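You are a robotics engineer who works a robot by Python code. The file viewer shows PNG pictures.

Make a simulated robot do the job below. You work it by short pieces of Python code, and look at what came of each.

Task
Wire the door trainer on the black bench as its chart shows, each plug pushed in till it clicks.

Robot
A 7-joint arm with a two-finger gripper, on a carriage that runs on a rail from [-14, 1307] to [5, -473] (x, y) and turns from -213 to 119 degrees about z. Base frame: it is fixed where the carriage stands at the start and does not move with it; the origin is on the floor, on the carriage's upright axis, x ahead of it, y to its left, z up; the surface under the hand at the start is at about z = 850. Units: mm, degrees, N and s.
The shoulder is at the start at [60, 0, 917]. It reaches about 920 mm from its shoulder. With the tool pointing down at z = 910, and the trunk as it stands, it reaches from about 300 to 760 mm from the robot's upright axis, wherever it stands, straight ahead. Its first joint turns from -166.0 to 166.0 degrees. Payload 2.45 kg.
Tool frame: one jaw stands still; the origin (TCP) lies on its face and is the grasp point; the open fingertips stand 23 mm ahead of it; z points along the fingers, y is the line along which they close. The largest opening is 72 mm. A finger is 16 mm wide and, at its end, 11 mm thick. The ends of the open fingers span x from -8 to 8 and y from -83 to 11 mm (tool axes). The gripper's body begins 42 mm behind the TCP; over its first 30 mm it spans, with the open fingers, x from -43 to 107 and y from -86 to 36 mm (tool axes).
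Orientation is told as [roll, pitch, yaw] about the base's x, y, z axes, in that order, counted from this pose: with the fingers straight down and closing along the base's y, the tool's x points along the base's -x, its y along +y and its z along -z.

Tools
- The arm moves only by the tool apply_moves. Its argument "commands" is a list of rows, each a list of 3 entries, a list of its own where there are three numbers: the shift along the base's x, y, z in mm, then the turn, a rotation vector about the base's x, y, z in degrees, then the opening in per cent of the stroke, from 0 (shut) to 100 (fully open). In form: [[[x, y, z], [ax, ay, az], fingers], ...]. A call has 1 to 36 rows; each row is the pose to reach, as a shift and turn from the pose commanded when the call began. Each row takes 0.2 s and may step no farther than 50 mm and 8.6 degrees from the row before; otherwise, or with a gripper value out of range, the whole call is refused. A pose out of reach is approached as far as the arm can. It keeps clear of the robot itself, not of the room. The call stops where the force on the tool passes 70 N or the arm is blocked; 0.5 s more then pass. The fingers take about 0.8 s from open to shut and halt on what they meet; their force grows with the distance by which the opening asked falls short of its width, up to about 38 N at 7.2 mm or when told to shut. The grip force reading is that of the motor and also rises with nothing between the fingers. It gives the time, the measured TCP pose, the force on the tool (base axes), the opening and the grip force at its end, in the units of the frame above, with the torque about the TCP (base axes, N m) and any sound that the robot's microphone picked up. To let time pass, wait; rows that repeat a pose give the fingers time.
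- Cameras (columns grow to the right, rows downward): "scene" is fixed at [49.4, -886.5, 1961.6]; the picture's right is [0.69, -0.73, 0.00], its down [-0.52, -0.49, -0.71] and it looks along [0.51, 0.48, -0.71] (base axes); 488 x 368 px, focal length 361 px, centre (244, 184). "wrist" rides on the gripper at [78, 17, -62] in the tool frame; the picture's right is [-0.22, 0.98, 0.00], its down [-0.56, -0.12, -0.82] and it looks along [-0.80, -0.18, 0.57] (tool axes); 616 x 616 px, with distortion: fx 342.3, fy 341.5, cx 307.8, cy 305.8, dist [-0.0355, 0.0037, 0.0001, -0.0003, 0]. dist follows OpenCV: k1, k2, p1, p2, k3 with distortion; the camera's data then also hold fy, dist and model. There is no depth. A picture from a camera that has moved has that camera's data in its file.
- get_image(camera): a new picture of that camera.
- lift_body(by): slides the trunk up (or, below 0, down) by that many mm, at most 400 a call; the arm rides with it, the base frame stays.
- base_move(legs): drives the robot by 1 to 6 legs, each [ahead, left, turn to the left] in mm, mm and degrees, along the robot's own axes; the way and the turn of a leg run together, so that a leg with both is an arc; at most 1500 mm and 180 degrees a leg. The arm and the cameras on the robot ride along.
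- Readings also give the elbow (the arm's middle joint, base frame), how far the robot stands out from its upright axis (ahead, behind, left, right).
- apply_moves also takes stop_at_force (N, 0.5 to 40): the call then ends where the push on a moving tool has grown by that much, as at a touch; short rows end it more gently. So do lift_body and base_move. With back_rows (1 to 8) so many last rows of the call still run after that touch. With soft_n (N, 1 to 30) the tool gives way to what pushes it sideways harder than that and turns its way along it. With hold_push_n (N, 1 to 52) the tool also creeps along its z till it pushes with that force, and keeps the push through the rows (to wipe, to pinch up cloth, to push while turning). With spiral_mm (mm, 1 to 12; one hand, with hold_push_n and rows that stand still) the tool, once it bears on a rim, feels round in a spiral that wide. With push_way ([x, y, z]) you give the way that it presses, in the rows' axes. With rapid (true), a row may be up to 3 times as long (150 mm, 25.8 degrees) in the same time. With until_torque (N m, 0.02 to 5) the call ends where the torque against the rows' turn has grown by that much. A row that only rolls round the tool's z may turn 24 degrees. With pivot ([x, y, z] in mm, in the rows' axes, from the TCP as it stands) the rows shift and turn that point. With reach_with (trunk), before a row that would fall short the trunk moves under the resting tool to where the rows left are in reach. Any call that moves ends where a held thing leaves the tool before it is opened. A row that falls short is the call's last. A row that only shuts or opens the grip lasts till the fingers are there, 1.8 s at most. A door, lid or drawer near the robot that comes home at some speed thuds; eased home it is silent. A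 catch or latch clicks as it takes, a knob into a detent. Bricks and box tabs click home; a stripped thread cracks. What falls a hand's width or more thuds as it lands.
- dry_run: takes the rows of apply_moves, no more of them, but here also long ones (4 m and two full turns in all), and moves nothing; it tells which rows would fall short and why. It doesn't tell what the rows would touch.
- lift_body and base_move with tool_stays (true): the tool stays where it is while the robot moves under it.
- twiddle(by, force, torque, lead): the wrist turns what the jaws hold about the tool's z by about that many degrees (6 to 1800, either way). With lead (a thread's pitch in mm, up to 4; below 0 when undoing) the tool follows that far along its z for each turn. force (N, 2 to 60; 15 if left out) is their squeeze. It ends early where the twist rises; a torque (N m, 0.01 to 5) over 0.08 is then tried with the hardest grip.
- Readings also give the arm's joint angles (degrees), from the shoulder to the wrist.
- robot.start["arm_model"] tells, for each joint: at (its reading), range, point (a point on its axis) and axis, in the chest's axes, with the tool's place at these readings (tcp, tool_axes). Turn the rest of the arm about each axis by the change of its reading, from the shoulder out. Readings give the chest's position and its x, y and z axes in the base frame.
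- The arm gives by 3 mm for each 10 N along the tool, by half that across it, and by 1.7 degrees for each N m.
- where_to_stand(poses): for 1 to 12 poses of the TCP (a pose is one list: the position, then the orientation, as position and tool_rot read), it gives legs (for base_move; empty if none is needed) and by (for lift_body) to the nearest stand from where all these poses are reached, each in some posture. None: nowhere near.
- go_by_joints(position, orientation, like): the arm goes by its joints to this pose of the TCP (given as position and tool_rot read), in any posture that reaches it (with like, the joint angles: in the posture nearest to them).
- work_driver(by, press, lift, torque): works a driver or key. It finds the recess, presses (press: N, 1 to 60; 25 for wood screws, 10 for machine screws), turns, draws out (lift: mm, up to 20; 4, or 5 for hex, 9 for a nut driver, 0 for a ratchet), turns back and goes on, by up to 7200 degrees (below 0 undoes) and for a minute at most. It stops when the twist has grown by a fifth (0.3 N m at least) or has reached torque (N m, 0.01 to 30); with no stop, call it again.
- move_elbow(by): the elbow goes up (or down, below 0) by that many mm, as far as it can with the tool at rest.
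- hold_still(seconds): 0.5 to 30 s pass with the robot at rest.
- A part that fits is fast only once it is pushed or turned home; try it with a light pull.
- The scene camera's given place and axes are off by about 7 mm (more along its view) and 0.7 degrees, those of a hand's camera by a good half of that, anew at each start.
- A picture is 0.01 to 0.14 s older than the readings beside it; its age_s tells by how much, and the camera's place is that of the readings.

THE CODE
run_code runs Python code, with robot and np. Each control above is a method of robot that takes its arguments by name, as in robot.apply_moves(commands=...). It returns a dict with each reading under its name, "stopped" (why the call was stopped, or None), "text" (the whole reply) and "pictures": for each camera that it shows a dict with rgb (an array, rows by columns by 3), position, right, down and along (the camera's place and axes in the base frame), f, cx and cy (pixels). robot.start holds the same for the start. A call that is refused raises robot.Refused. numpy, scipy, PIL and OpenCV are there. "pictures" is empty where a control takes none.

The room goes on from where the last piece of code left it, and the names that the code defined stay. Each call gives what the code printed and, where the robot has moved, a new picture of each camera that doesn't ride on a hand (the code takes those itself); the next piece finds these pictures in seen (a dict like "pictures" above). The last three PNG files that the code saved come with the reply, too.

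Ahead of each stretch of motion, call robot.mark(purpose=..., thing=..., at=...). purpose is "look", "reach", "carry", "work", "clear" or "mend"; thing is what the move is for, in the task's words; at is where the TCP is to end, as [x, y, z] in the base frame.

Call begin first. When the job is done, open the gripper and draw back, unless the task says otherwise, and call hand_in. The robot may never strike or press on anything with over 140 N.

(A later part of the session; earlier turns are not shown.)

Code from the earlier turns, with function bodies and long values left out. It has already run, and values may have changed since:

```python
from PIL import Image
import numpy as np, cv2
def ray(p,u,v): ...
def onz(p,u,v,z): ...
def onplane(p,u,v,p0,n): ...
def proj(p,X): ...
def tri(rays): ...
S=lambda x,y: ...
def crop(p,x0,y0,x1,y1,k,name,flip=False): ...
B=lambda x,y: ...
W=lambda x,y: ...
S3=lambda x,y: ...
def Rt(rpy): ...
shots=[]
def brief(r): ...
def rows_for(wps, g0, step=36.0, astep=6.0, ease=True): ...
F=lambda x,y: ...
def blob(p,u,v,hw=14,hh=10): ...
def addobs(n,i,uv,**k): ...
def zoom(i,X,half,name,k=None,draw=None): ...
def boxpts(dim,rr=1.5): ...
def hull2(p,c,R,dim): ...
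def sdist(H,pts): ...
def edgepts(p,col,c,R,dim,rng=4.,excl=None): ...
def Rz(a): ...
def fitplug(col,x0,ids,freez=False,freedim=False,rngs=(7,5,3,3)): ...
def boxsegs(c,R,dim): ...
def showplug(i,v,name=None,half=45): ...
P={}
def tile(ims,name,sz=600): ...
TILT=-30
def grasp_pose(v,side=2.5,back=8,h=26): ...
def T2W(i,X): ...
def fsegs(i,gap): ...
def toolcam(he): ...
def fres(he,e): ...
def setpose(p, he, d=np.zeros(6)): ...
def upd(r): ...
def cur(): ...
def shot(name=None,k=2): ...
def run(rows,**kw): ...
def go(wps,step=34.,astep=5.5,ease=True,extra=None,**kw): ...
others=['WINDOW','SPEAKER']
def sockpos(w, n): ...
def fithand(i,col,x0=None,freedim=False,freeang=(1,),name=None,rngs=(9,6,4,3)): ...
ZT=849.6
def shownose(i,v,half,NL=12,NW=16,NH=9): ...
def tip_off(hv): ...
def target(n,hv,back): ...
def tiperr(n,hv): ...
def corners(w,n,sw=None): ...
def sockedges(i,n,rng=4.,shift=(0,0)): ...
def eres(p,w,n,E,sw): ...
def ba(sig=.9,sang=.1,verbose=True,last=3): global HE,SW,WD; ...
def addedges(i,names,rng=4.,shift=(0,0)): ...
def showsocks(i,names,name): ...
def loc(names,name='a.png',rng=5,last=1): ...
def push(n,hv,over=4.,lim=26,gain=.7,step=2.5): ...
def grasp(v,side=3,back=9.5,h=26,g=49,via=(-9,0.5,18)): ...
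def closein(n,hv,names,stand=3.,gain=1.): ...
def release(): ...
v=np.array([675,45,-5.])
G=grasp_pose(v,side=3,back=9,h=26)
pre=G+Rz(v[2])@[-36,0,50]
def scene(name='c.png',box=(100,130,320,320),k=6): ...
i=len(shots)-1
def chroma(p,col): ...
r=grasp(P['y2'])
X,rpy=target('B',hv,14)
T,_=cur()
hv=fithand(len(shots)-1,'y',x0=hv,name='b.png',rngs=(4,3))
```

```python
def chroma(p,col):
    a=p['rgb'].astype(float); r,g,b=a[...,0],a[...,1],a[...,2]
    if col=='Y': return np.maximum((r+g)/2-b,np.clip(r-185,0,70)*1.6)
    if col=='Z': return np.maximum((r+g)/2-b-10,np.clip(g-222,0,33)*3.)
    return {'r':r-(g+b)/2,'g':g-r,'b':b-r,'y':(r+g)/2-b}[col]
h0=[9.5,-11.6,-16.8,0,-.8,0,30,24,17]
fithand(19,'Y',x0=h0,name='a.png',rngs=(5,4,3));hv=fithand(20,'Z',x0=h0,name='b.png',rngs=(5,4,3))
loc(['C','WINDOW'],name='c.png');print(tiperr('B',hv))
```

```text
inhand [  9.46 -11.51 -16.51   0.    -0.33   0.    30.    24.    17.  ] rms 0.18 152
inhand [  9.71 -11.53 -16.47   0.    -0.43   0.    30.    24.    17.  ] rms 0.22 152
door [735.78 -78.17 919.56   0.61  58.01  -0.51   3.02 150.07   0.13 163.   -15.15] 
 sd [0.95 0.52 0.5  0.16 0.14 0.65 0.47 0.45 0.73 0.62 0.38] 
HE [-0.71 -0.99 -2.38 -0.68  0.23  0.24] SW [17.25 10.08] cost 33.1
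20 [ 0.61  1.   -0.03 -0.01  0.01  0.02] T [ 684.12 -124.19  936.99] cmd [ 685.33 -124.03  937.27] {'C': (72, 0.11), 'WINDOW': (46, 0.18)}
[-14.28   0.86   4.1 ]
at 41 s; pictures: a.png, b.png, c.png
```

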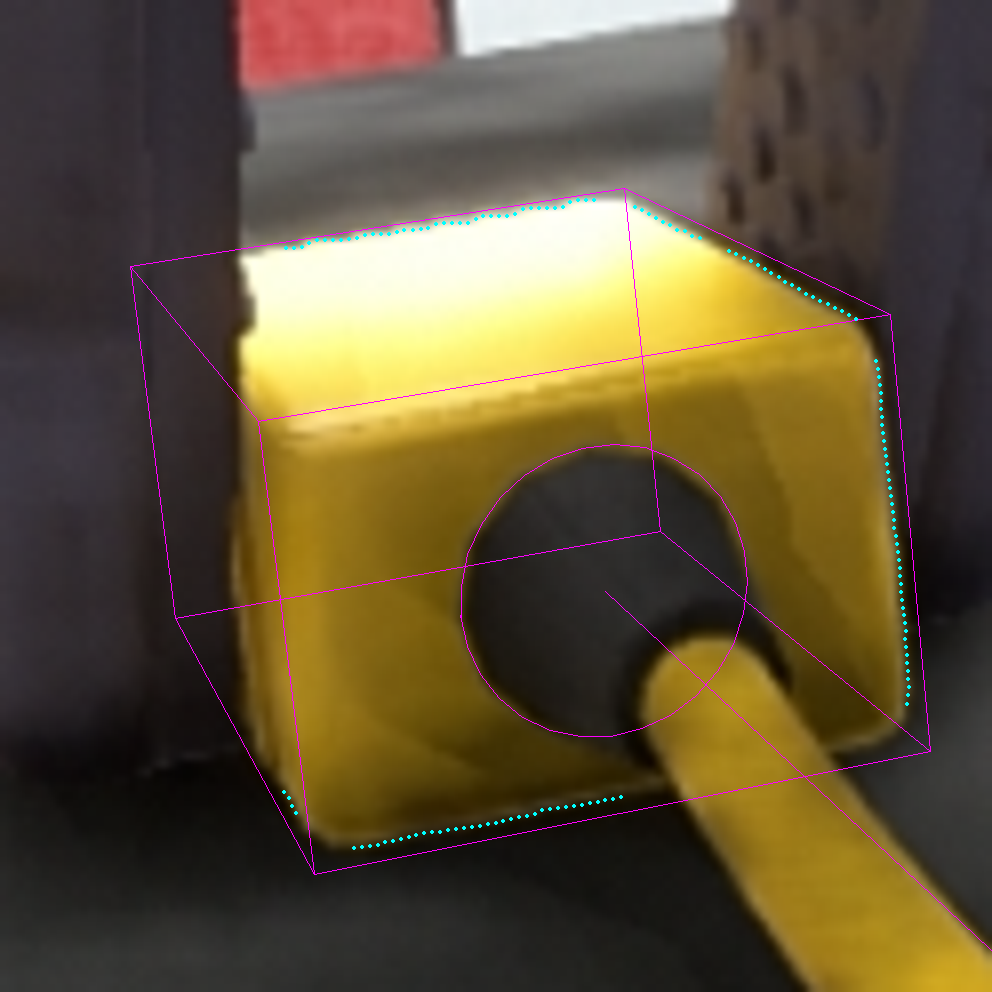

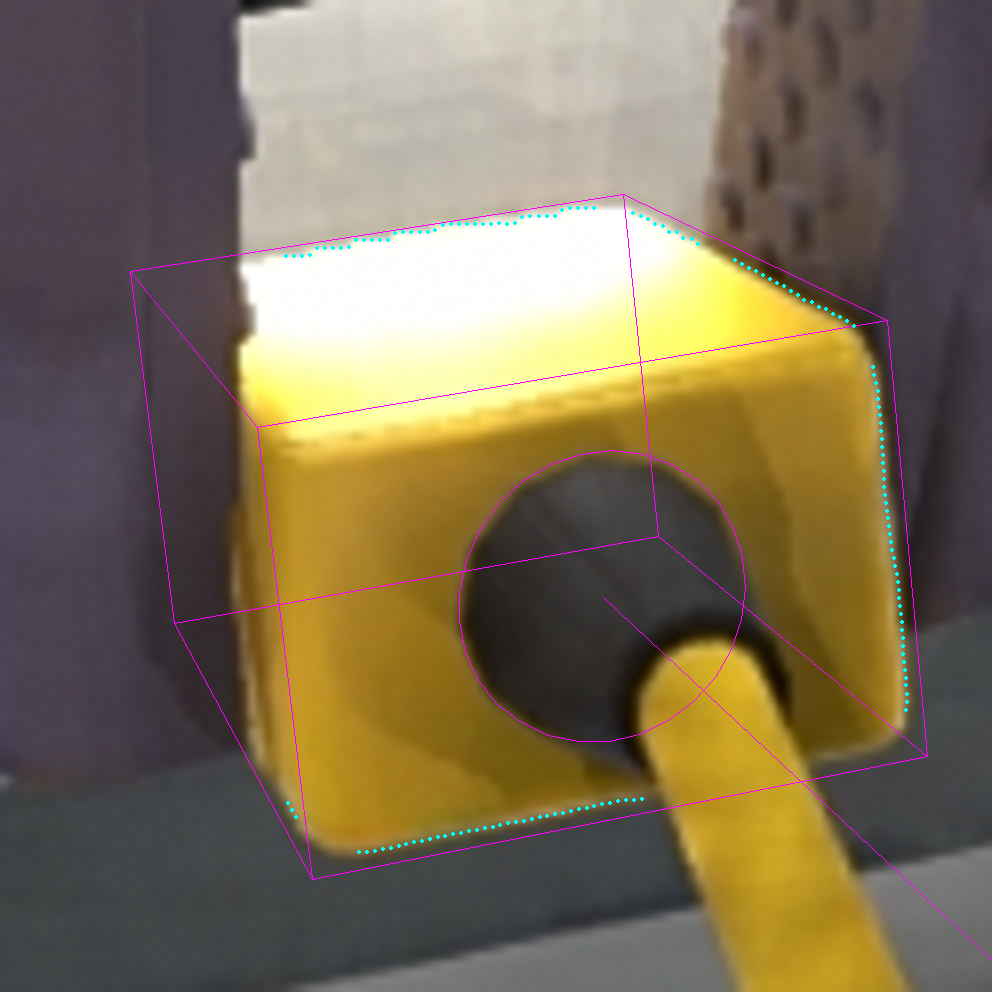

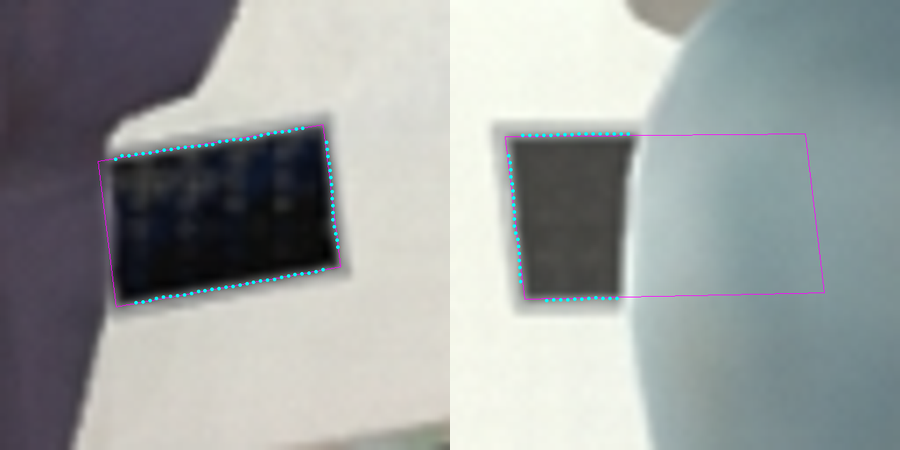

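```python
robot.mark(purpose='work',thing='yellow plug into socket B',at=[711,-124,936])
X,rpy=target('B',hv,3.5)
go([(X,rpy,0)],step=8,astep=3.5)
shot();loc('C');e=tiperr('B',hv);print('tip',e)
if np.abs(e[1:]).max()<1.3:
    r=push('B',hv);shot('w.png');loc('C');print(tiperr('B',hv))
```

```text
3 rows
{'time_s': 41.5, 'stopped': None, 'position': [695.3, -126.5, 936.8], 'tool_rot': [-0.3, -29.7, 0.9], 'contact_force': [0.2, 0.6, -0.4], 'ft_torque': [0.0, 0.0, -0.01], 'finger_gap': 22.7, 'gripper_force': 37.6, 'joint angles': [-7.0, 40.5, -4.5, 95.4, -0.3, 16.8, -4.5]}
  >> ["joints allow a turn about the tool's z of: [240.0, -220.0]"]
shot 21 tcp [ 695.3 -126.5  936.8] bycam [ 695.18 -125.01  936.77] cmd [ 697.34 -124.92  936.34]
door [735.72 -78.22 919.52   0.6   58.    -0.49   3.01 150.04   0.13 163.   -15.15] 
 sd [0.95 0.51 0.49 0.16 0.13 0.65 0.47 0.45 0.73 0.62 0.38] 
HE [-0.73 -0.99 -2.4  -0.68  0.24  0.25] SW [17.25 10.08] cost 34.1
21 [ 0.46  0.32  0.53 -0.01 -0.01  0.01] T [ 695.7  -125.44  937.31] cmd [ 697.34 -124.92  936.34] {'C': (94, 0.17)}
tip [-3.86 -0.3   1.31]
at 41 s; pictures: scene, a.png
```

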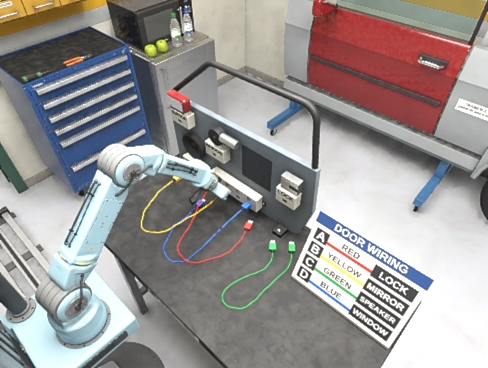

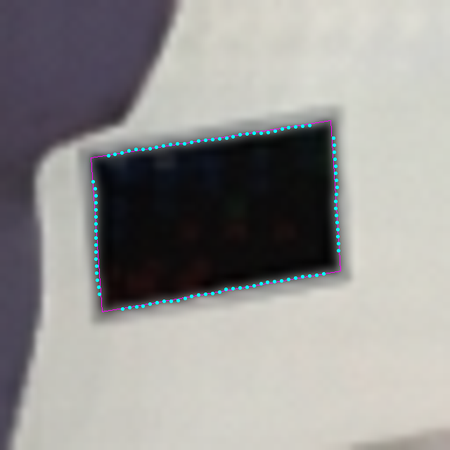

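```python
r=push('B',hv,gain=.9);shot('w.png');loc('C');print(tiperr('B',hv));s=scene()
```

```text
8 rows
{'time_s': 43.3, 'stopped': None, 'position': [711.7, -125.9, 936.7], 'tool_rot': [-0.2, -29.2, 0.6], 'contact_force': [-14.2, 0.3, 0.2], 'ft_torque': [0.01, 0.14, -0.08], 'finger_gap': 22.7, 'gripper_force': 38.1, 'joint angles': [-6.9, 42.7, -4.6, 90.9, -0.9, 20.2, -5.1]}
  >> ["joints allow a turn about the tool's z of: [240.0, -210.0]", 'heard: snap']
shot 22 tcp [ 711.7 -125.9  936.7] bycam [ 712.08 -123.17  936.06] cmd [ 717.2  -124.44  935.16]
door [735.72 -78.23 919.53   0.6   58.    -0.5    3.01 150.03   0.13 163.01 -15.15] 
 sd [0.94 0.5  0.49 0.16 0.13 0.65 0.47 0.44 0.73 0.62 0.38] 
HE [-0.73 -0.98 -2.4  -0.68  0.24  0.25] SW [17.25 10.08] cost 34.5
22 [ 0.03  0.11 -0.11  0.    0.    0.  ] T [ 711.92 -124.43  936.27] cmd [ 717.2  -124.44  935.16] {'C': (105, 0.15)}
[12.18  0.43 -0.1 ]
at 43 s; pictures: scene, w.png, a.png, c.png
```

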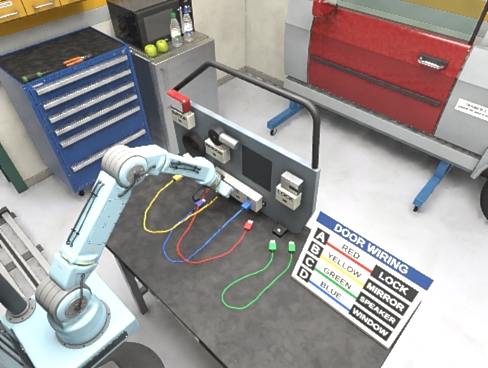

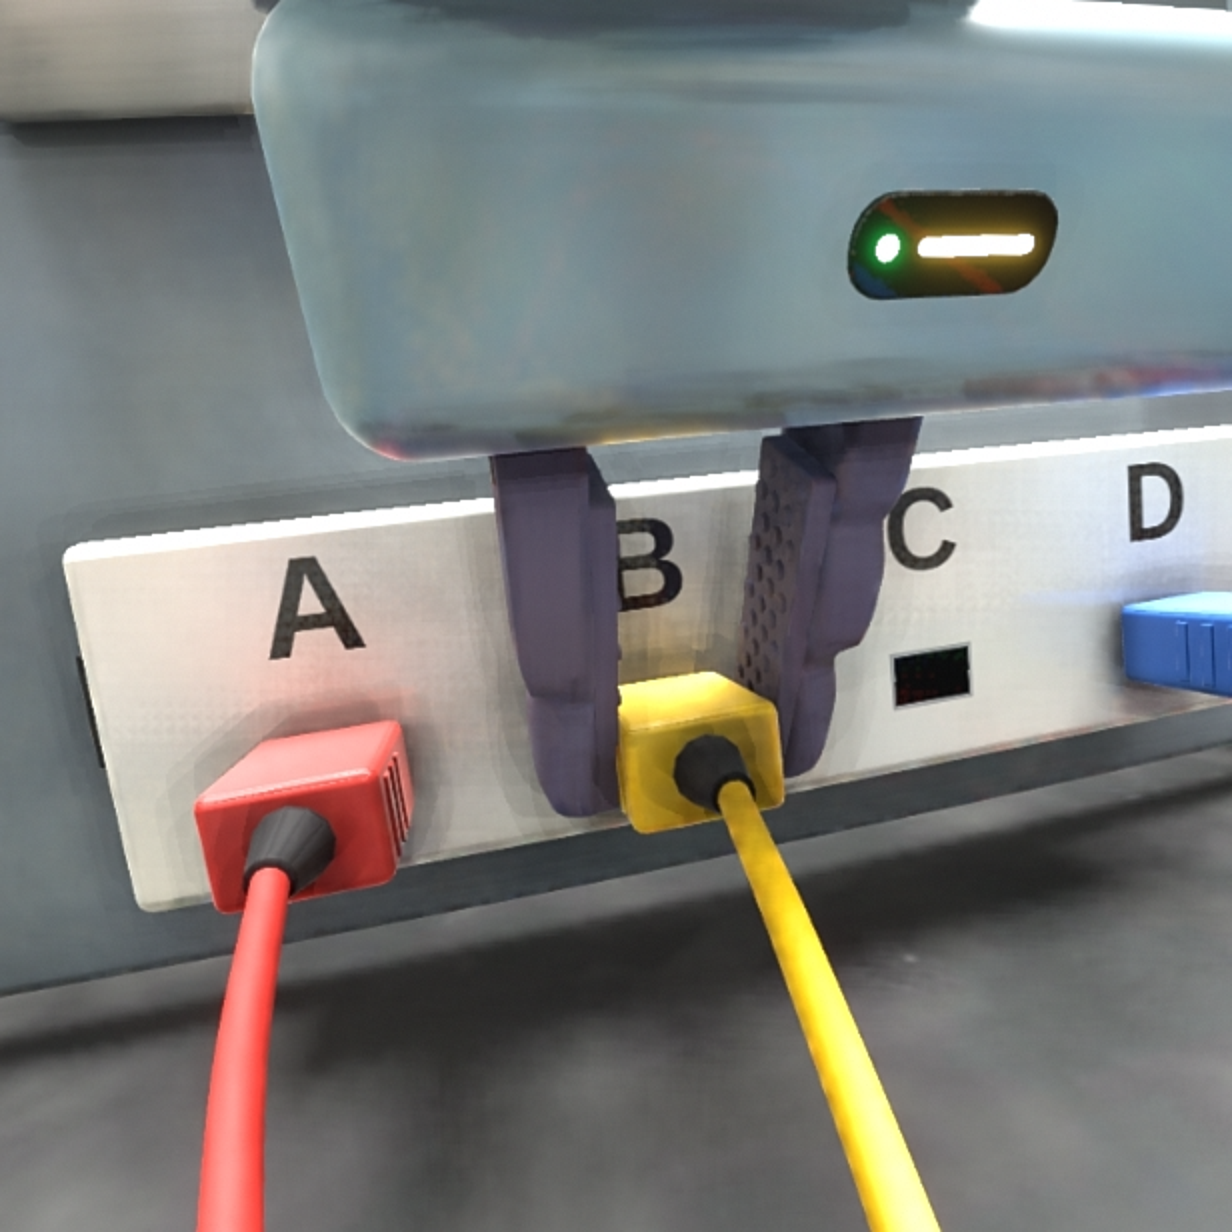

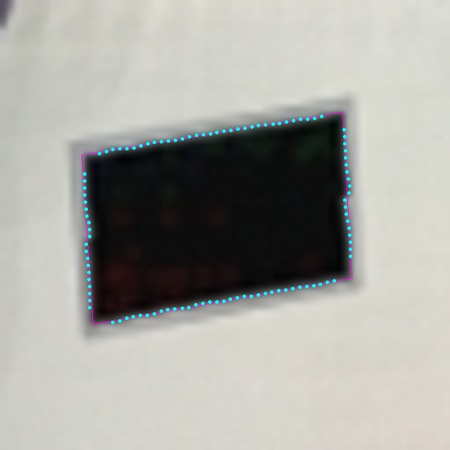

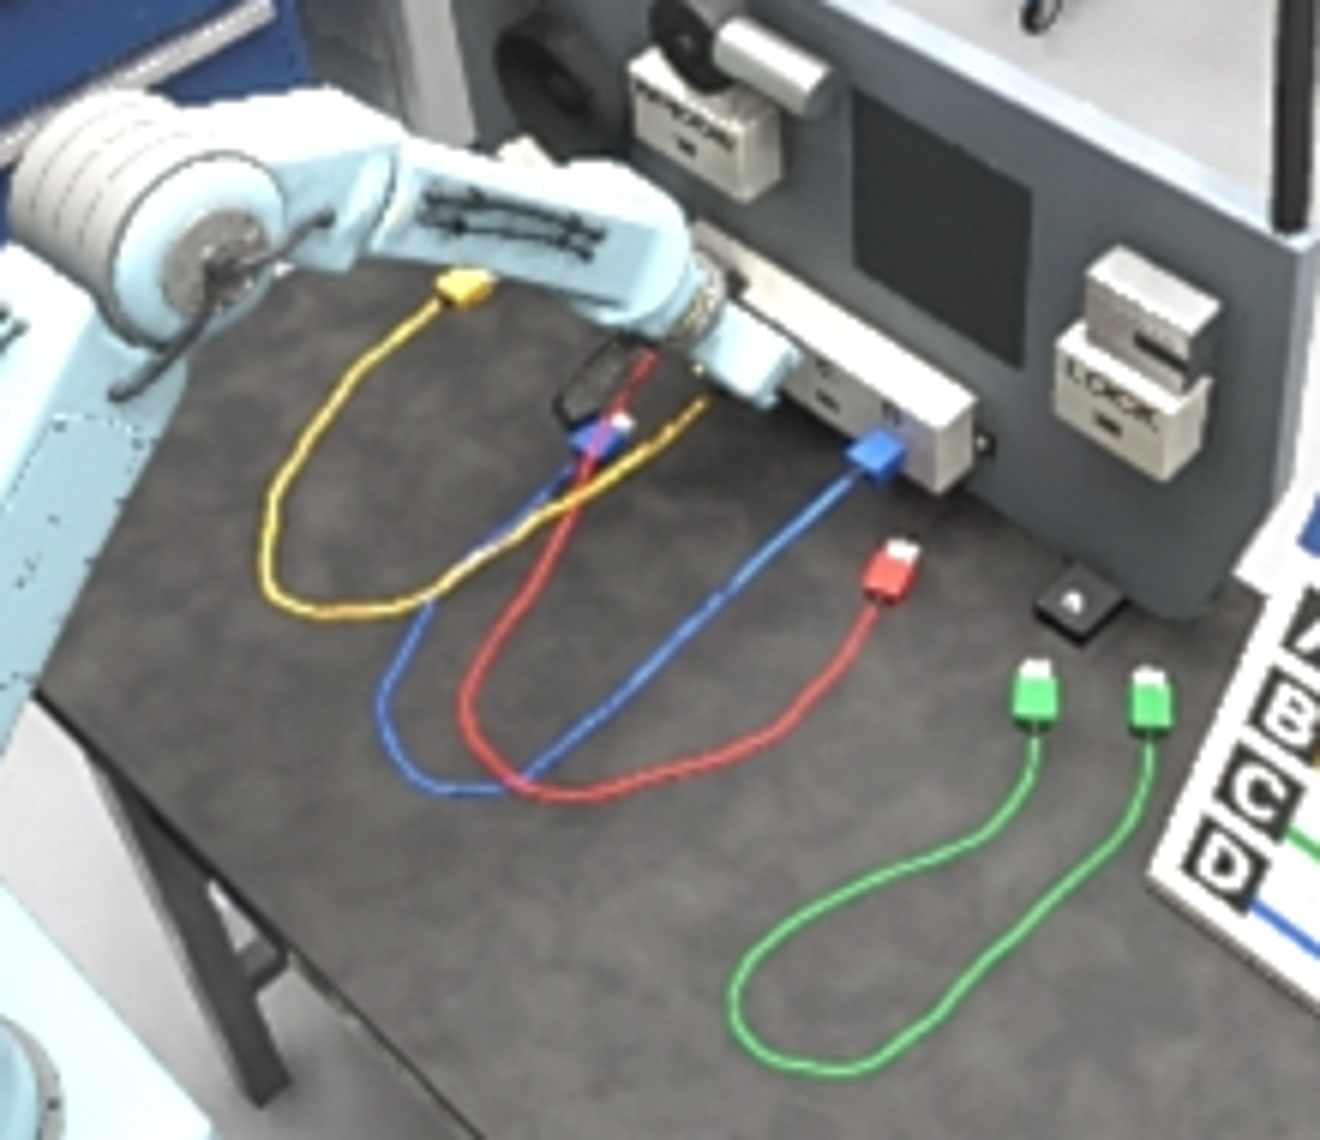

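```python
robot.mark(purpose='clear',thing='yellow plug in socket B',at=[680,-123,968])
release()
v=np.array([684.6,-423.5,39.5]);G=grasp_pose(v,side=3,back=9,h=26);pre=G+Rz(v[2])@[-28,6,54];print(G,pre)
robot.mark(purpose='reach',thing='green plug',at=G.round(0).tolist())
T,_=cur()
go([(T+[-18,0,24],[0,TILT,.5],47),(T+[-48,-32,44],[0,TILT,4],49),([640,-290,982],[0,TILT,21],52),([636,-405,962],[0,TILT,36],54),(pre,[0,TILT,v[2]],54)],step=32)
p=shot('w.png');s=scene(box=(150,150,370,340))
```

```text
2 rows
{'time_s': 44.3, 'stopped': None, 'position': [713.9, -124.5, 935.0], 'tool_rot': [0.3, -29.4, 0.8], 'contact_force': [1.0, 0.0, 0.7], 'ft_torque': [0.06, 0.03, 0.0], 'finger_gap': 33.8, 'gripper_force': 0.1, 'joint angles': [-6.3, 42.7, -3.7, 91.0, -0.7, 19.5, -5.5]}
  >> ["joints allow a turn about the tool's z of: [240.0, -210.0]"]
[ 668.11 -417.65  875.6 ] [ 642.69 -430.83  929.6 ]
15 rows
{'time_s': 47.8, 'stopped': None, 'position': [641.9, -431.5, 928.5], 'tool_rot': [-0.3, -30.2, 39.5], 'contact_force': [-0.2, -0.1, -0.1], 'ft_torque': [0.02, -0.04, -0.03], 'finger_gap': 38.7, 'gripper_force': 0.2, 'joint angles': [53.7, 54.1, 38.8, 80.4, -16.0, 48.4, -81.6]}
  >> ["joints allow a turn about the tool's z of: [330.0, -110.0]"]
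shot 23 tcp [ 641.9 -431.5  928.5] bycam [ 642.71 -430.33  929.3 ] cmd [ 642.49 -429.27  929.76]
at 48 s; pictures: scene, w.png, c.png
```

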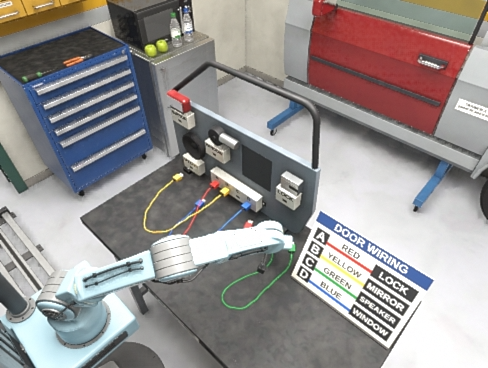

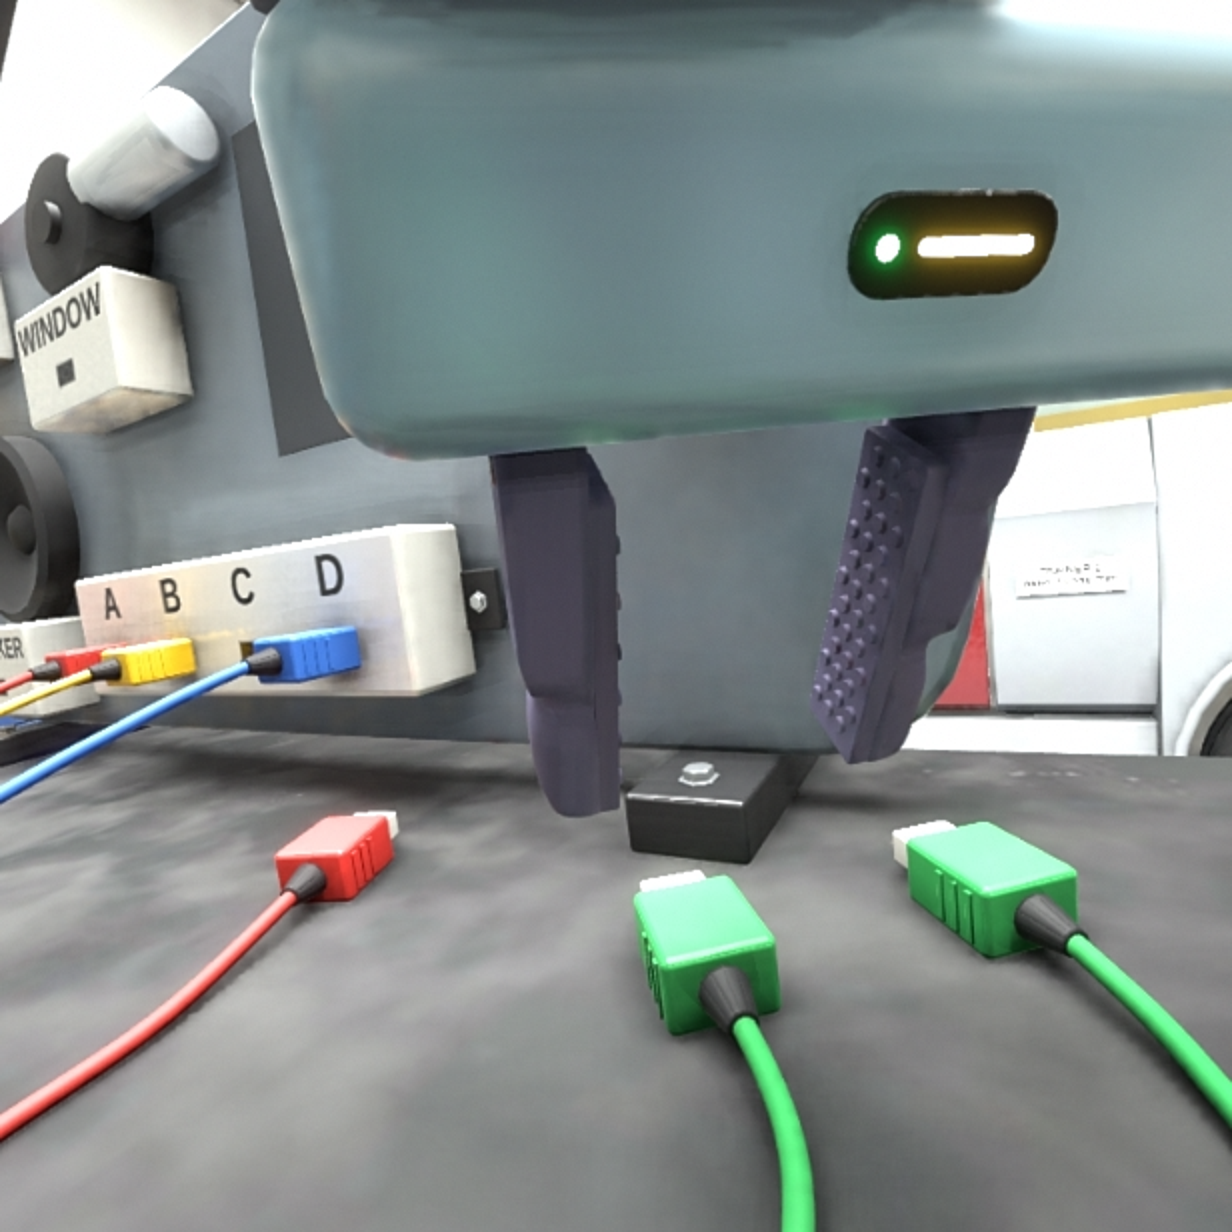

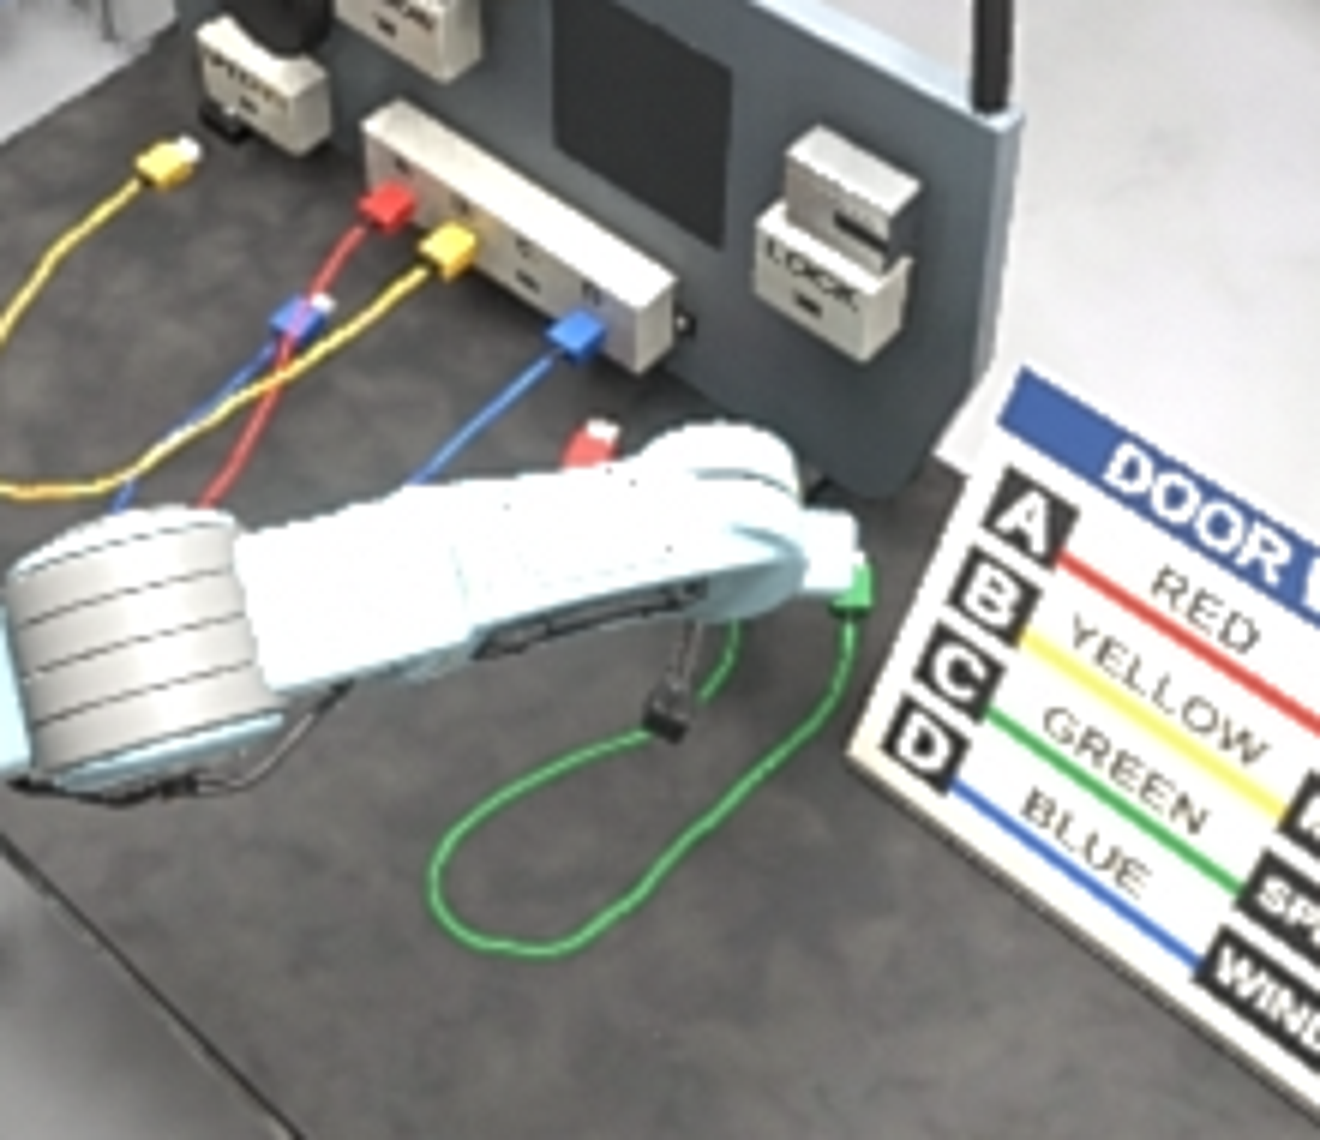

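```python
i=len(shots)-1
loc(['WINDOW'],name='b.png',rng=3)
for n in('g1','g2','r2'):
    fitplug(n[0],P[n],[i],freez=True);P[n]=fitplug(n[0],P[n],[i])
tile([showplug(i,P[n],half=60) for n in('g1','g2','r2')],'a.png')
print('foot',onz(shots[i],*F(630,850),ZT),onz(shots[i],*F(750,863),ZT))
```

```text
door [735.77 -78.21 919.5    0.61  58.01  -0.37   3.06 150.11   0.11 163.02 -15.14] 
 sd [0.94 0.5  0.49 0.16 0.13 0.61 0.46 0.42 0.72 0.62 0.38] 
HE [-0.75 -1.01 -2.41 -0.69  0.26  0.23] SW [17.25 10.09] cost 35.0
23 [-0.26  0.19 -0.17 -0.02 -0.    0.02] T [ 642.05 -430.73  928.73] cmd [ 642.49 -429.27  929.76] {'WINDOW': (20, 0.15)}
g [ 682.56 -421.42   38.48  848.82   30.     24.     17.  ] rms 0.5 [194]
g [ 681.54 -421.87   37.99  849.6    30.     24.     17.  ] rms 0.61 [196]
g [ 727.75 -476.61   38.95  848.25   30.     24.     17.  ] rms 0.39 [191]
g [ 725.26 -476.62   37.43  849.6    30.     24.     17.  ] rms 0.65 [195]
r [ 690.79 -292.48   20.77  850.46   30.     24.     17.  ] rms 0.62 [130]
r [ 691.95 -290.84   19.74  849.6    30.     24.     17.  ] rms 0.59 [125]
foot [ 736.88 -374.46  849.6 ] [ 737.95 -414.05  849.6 ]
at 48 s; pictures: b.png, a.png
```

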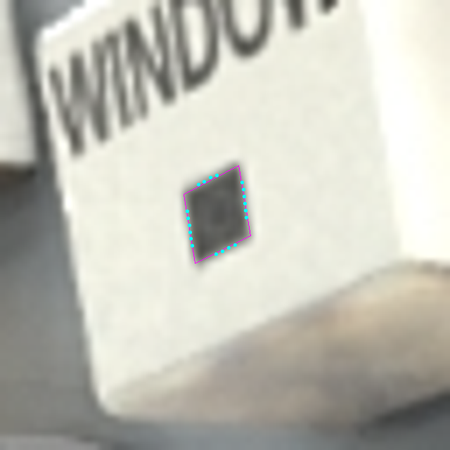

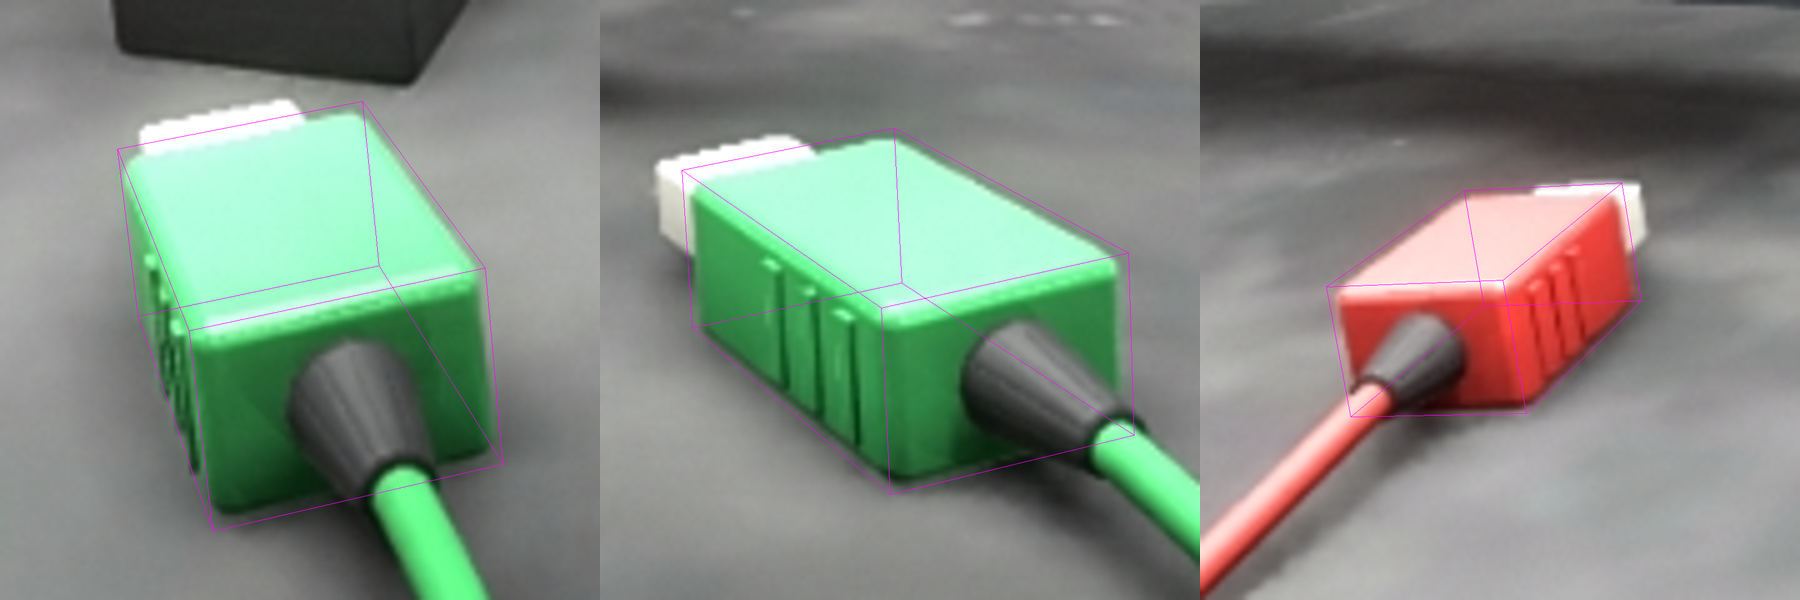

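```python
r=grasp([682,-421.6,38.3])
p=shot('w0.png');hv=fithand(len(shots)-1,'g',x0=[10,-11.7,-17.5,0,0,0,30,24,17],name='b.png')
assert 21<r['finger_gap']<24.5
robot.mark(purpose='carry',thing='green plug to socket SPEAKER',at=[699,97,921])
T,_=cur()
go([(T+[-6,3,32],[0,TILT,37],0),([620,-350,975],[0,TILT,28],0),([520,-180,1010],[0,TILT,14],0),([440,20,1010],[0,TILT,3],0)],step=32)
p=shot('w.png');s=scene(box=(110,140,330,330))
```

```text
6 rows
{'time_s': 49.6, 'stopped': None, 'position': [664.1, -414.4, 876.1], 'tool_rot': [0.0, -30.1, 38.2], 'contact_force': [0.3, 0.4, 0.4], 'ft_torque': [0.0, 0.03, -0.02], 'finger_gap': 35.5, 'gripper_force': 0.0, 'joint angles': [49.7, 59.4, 36.5, 78.8, -15.4, 42.3, -78.1]}
  >> ["joints allow a turn about the tool's z of: [310.0, -120.0]"]
shot 24 tcp [ 664.1 -414.4  876.1] bycam [ 665.3  -415.01  875.27] cmd [ 665.69 -414.26  876.63]
1 rows
{'time_s': 50.4, 'stopped': None, 'position': [664.0, -414.5, 876.3], 'tool_rot': [-0.1, -30.1, 38.2], 'contact_force': [0.5, 0.7, 0.0], 'ft_torque': [-0.03, 0.0, 0.01], 'finger_gap': 22.7, 'gripper_force': 37.9, 'joint angles': [49.7, 59.4, 36.5, 78.8, -15.4, 42.2, -78.1]}
  >> ['mean force: [0.06, -0.04, 0.44]', "joints allow a turn about the tool's z of: [310.0, -120.0]"]
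shot 25 tcp [ 664.  -414.5  876.3] bycam [ 665.33 -415.16  875.49] cmd [ 665.69 -414.26  876.63]
inhand [ 10.96 -11.96 -17.61   0.    -1.25   0.    30.    24.    17.  ] rms 0.24 131
21 rows
{'time_s': 55.2, 'stopped': None, 'position': [440.8, 17.7, 1010.2], 'tool_rot': [0.3, -29.9, 3.0], 'contact_force': [-0.5, 0.7, -0.2], 'ft_torque': [-0.02, 0.0, 0.06], 'finger_gap': 22.7, 'gripper_force': 37.9, 'joint angles': [-63.6, 13.7, -36.6, 132.8, -29.6, 11.5, 48.9]}
  >> ["joints allow a turn about the tool's z of: [240.0, -250.0]"]
shot 26 tcp [ 440.8   17.7 1010.2] bycam [ 440.82   19.26 1009.28] cmd [ 441.02   20.57 1010.73]
at 55 s; pictures: scene, b.png, w.png, c.png
```

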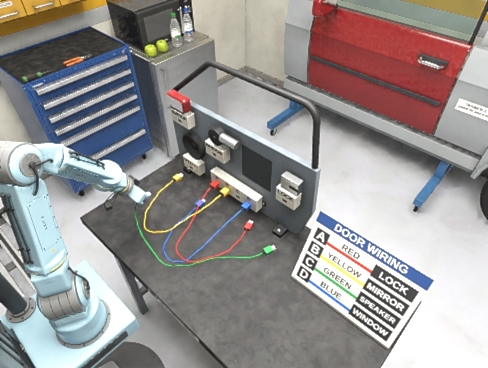

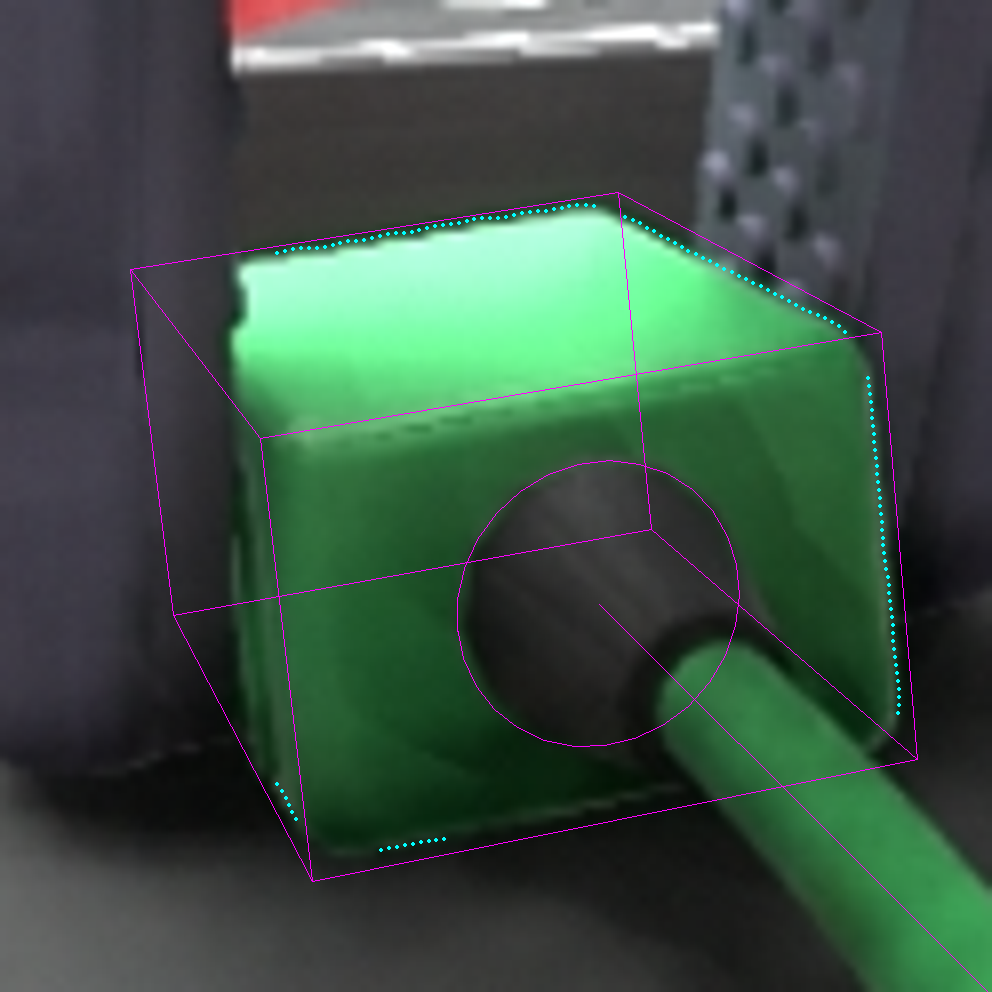

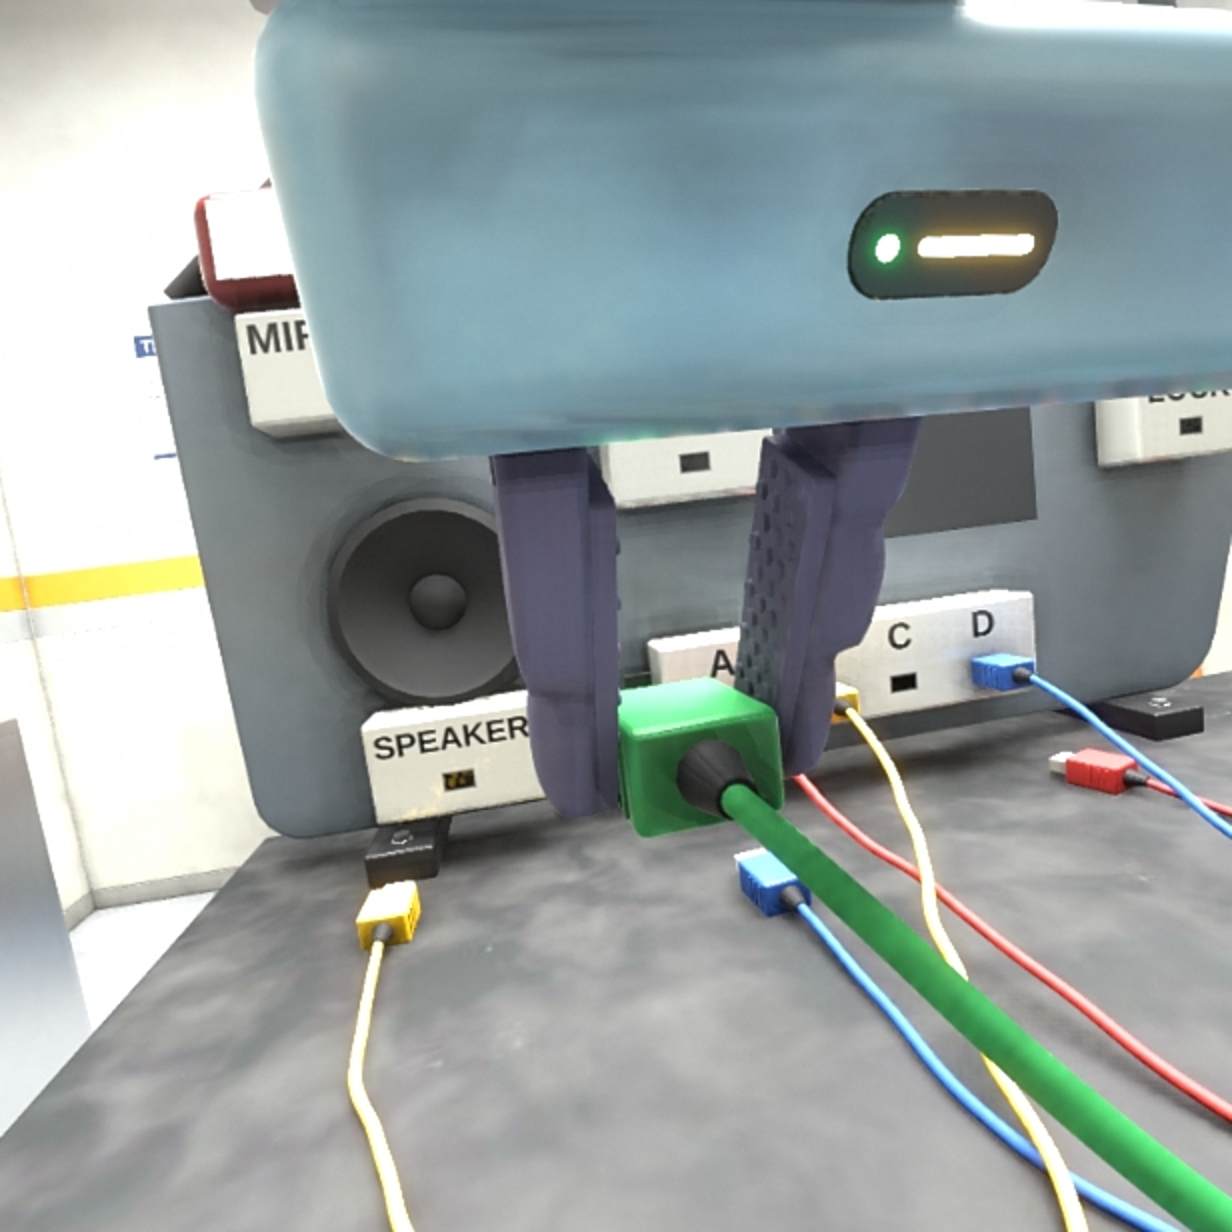

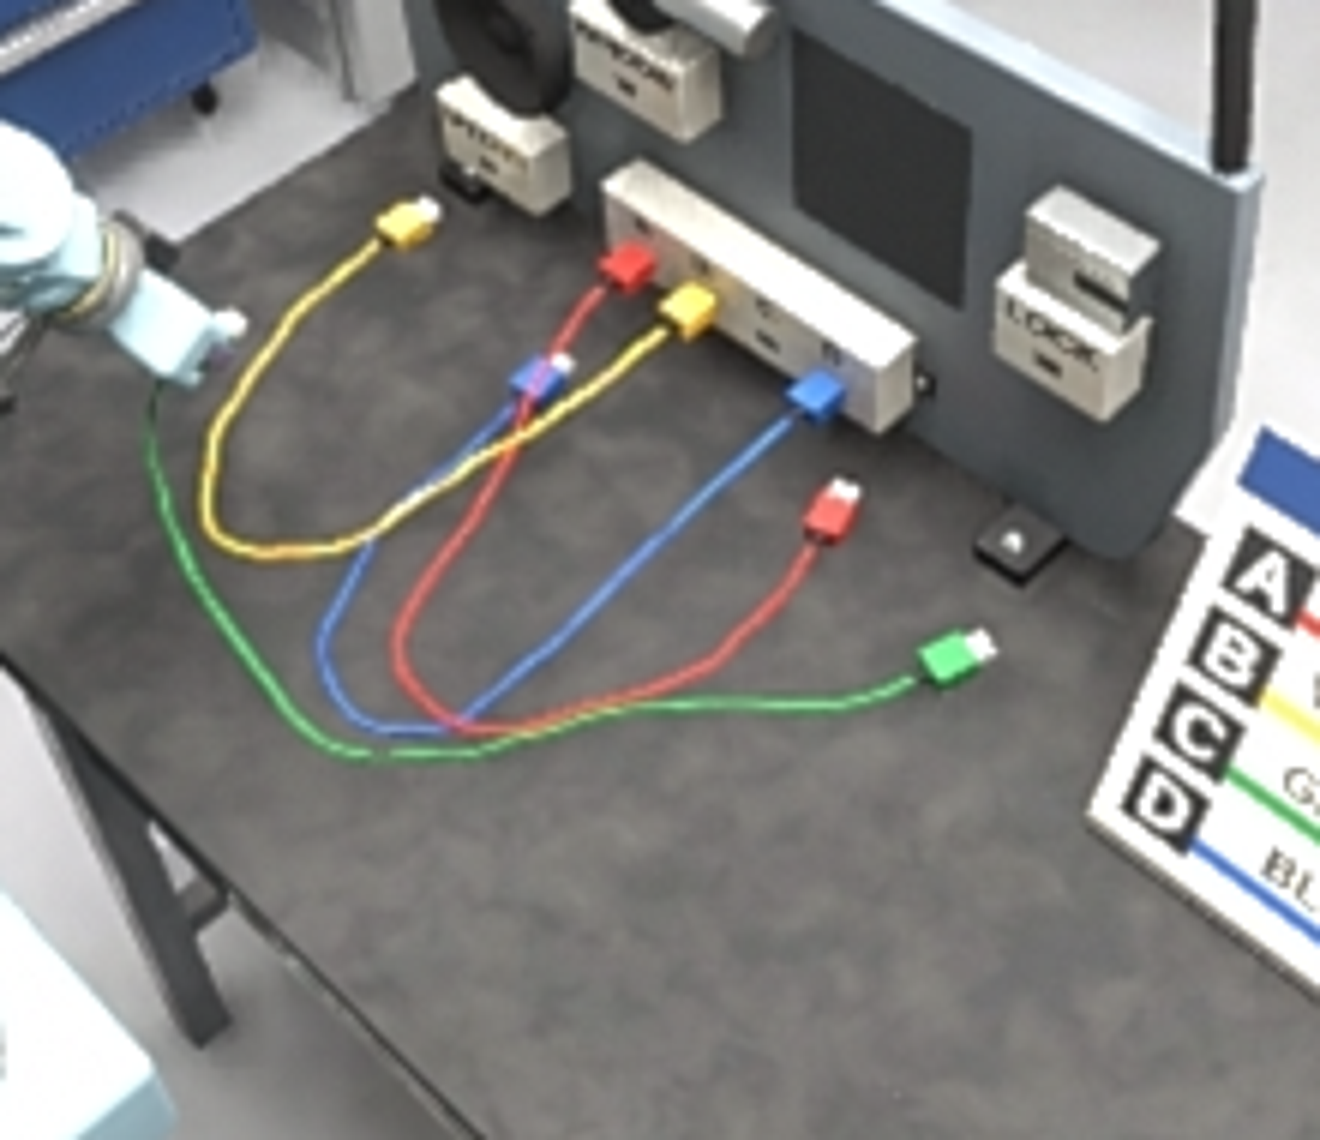

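```python
i=len(shots)-1
others.append('LOCK')
addobs('LOCK',i,F(1190,425),hw=10,hh=8);addobs('WINDOW',i,F(694,462),hw=12,hh=9);addobs('SPEAKER',i,F(458,778),hw=12,hh=9);addobs('C',i,F(903,682),hw=10,hh=8)
ba();print(sockpos(WD,'LOCK'))
hv=fithand(i,'g',x0=hv,rngs=(4,3))
X,rpy=target('SPEAKER',hv,16);print(X)
go([([490,78,1025],[0,TILT,1],0),([585,97,1005],[0,TILT,.6],0),([650,97,945],rpy,0),(X+[-10,0,0],rpy,0),(X+[0,0,-1],rpy,0)],step=26)
p=shot('w.png');hv=fithand(len(shots)-1,'g',x0=hv,name='b.png',rngs=(4,3));s=scene(box=(110,140,330,330))
print(tiperr('SPEAKER',hv))
```

```text
LOCK 26 [ 19.95 402.6 ] 87.2
WINDOW 26 [268.1  384.35] 132.4
SPEAKER 26 [385.89 225.36] 129.7
C 26 [163.63 274.17] 98.3
door [ 735.66  -78.23  919.51    0.64   58.     -0.37    3.04  150.04    0.09  162.92  -15.12   -0.   -337.73  140.2 ] 
 sd [0.92 0.49 0.49 0.15 0.13 0.49 0.34 0.34 0.69 0.48 0.35 1.5  2.07 0.72] 
HE [-0.74 -1.07 -2.44 -0.7   0.26  0.22] SW [17.25 10.08] cost 35.4
22 [ 0.02  0.1  -0.12  0.    0.    0.  ] T [ 711.91 -124.44  936.27] cmd [ 717.2  -124.44  935.16] {'C': (105, 0.15)}
23 [-0.23  0.18 -0.19 -0.02 -0.    0.02] T [ 642.08 -430.74  928.71] cmd [ 642.49 -429.27  929.76] {'WINDOW': (20, 0.15)}
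26 [ 0.04  0.49 -0.05  0.02  0.    0.04] T [ 440.85   18.96 1009.69] cmd [ 441.02   20.57 1010.73] {}
[ 739.42 -415.94 1059.71]
inhand [ 11.07 -12.04 -17.77   0.    -0.88   0.    30.    24.    17.  ] rms 0.31 157
[679.88  96.11 922.21]
15 rows
{'time_s': 58.7, 'stopped': None, 'position': [681.0, 95.9, 921.9], 'tool_rot': [-0.2, -29.9, 0.8], 'contact_force': [0.3, -0.5, -0.1], 'ft_torque': [-0.05, -0.02, 0.02], 'finger_gap': 22.7, 'gripper_force': 38.0, 'joint angles': [-34.2, 47.3, -13.3, 85.1, -15.5, 25.0, 28.1]}
  >> ["joints allow a turn about the tool's z of: [210.0, -230.0]"]
shot 27 tcp [681.   95.9 921.9] bycam [681.68  95.73 924.04] cmd [680.05  97.72 922.25]
inhand [ 11.16 -12.02 -17.83   0.    -0.93   0.    30.    24.    17.  ] rms 0.26 157
[-14.37  -0.4    0.96]
at 59 s; pictures: scene, w.png, b.png, c.png
```

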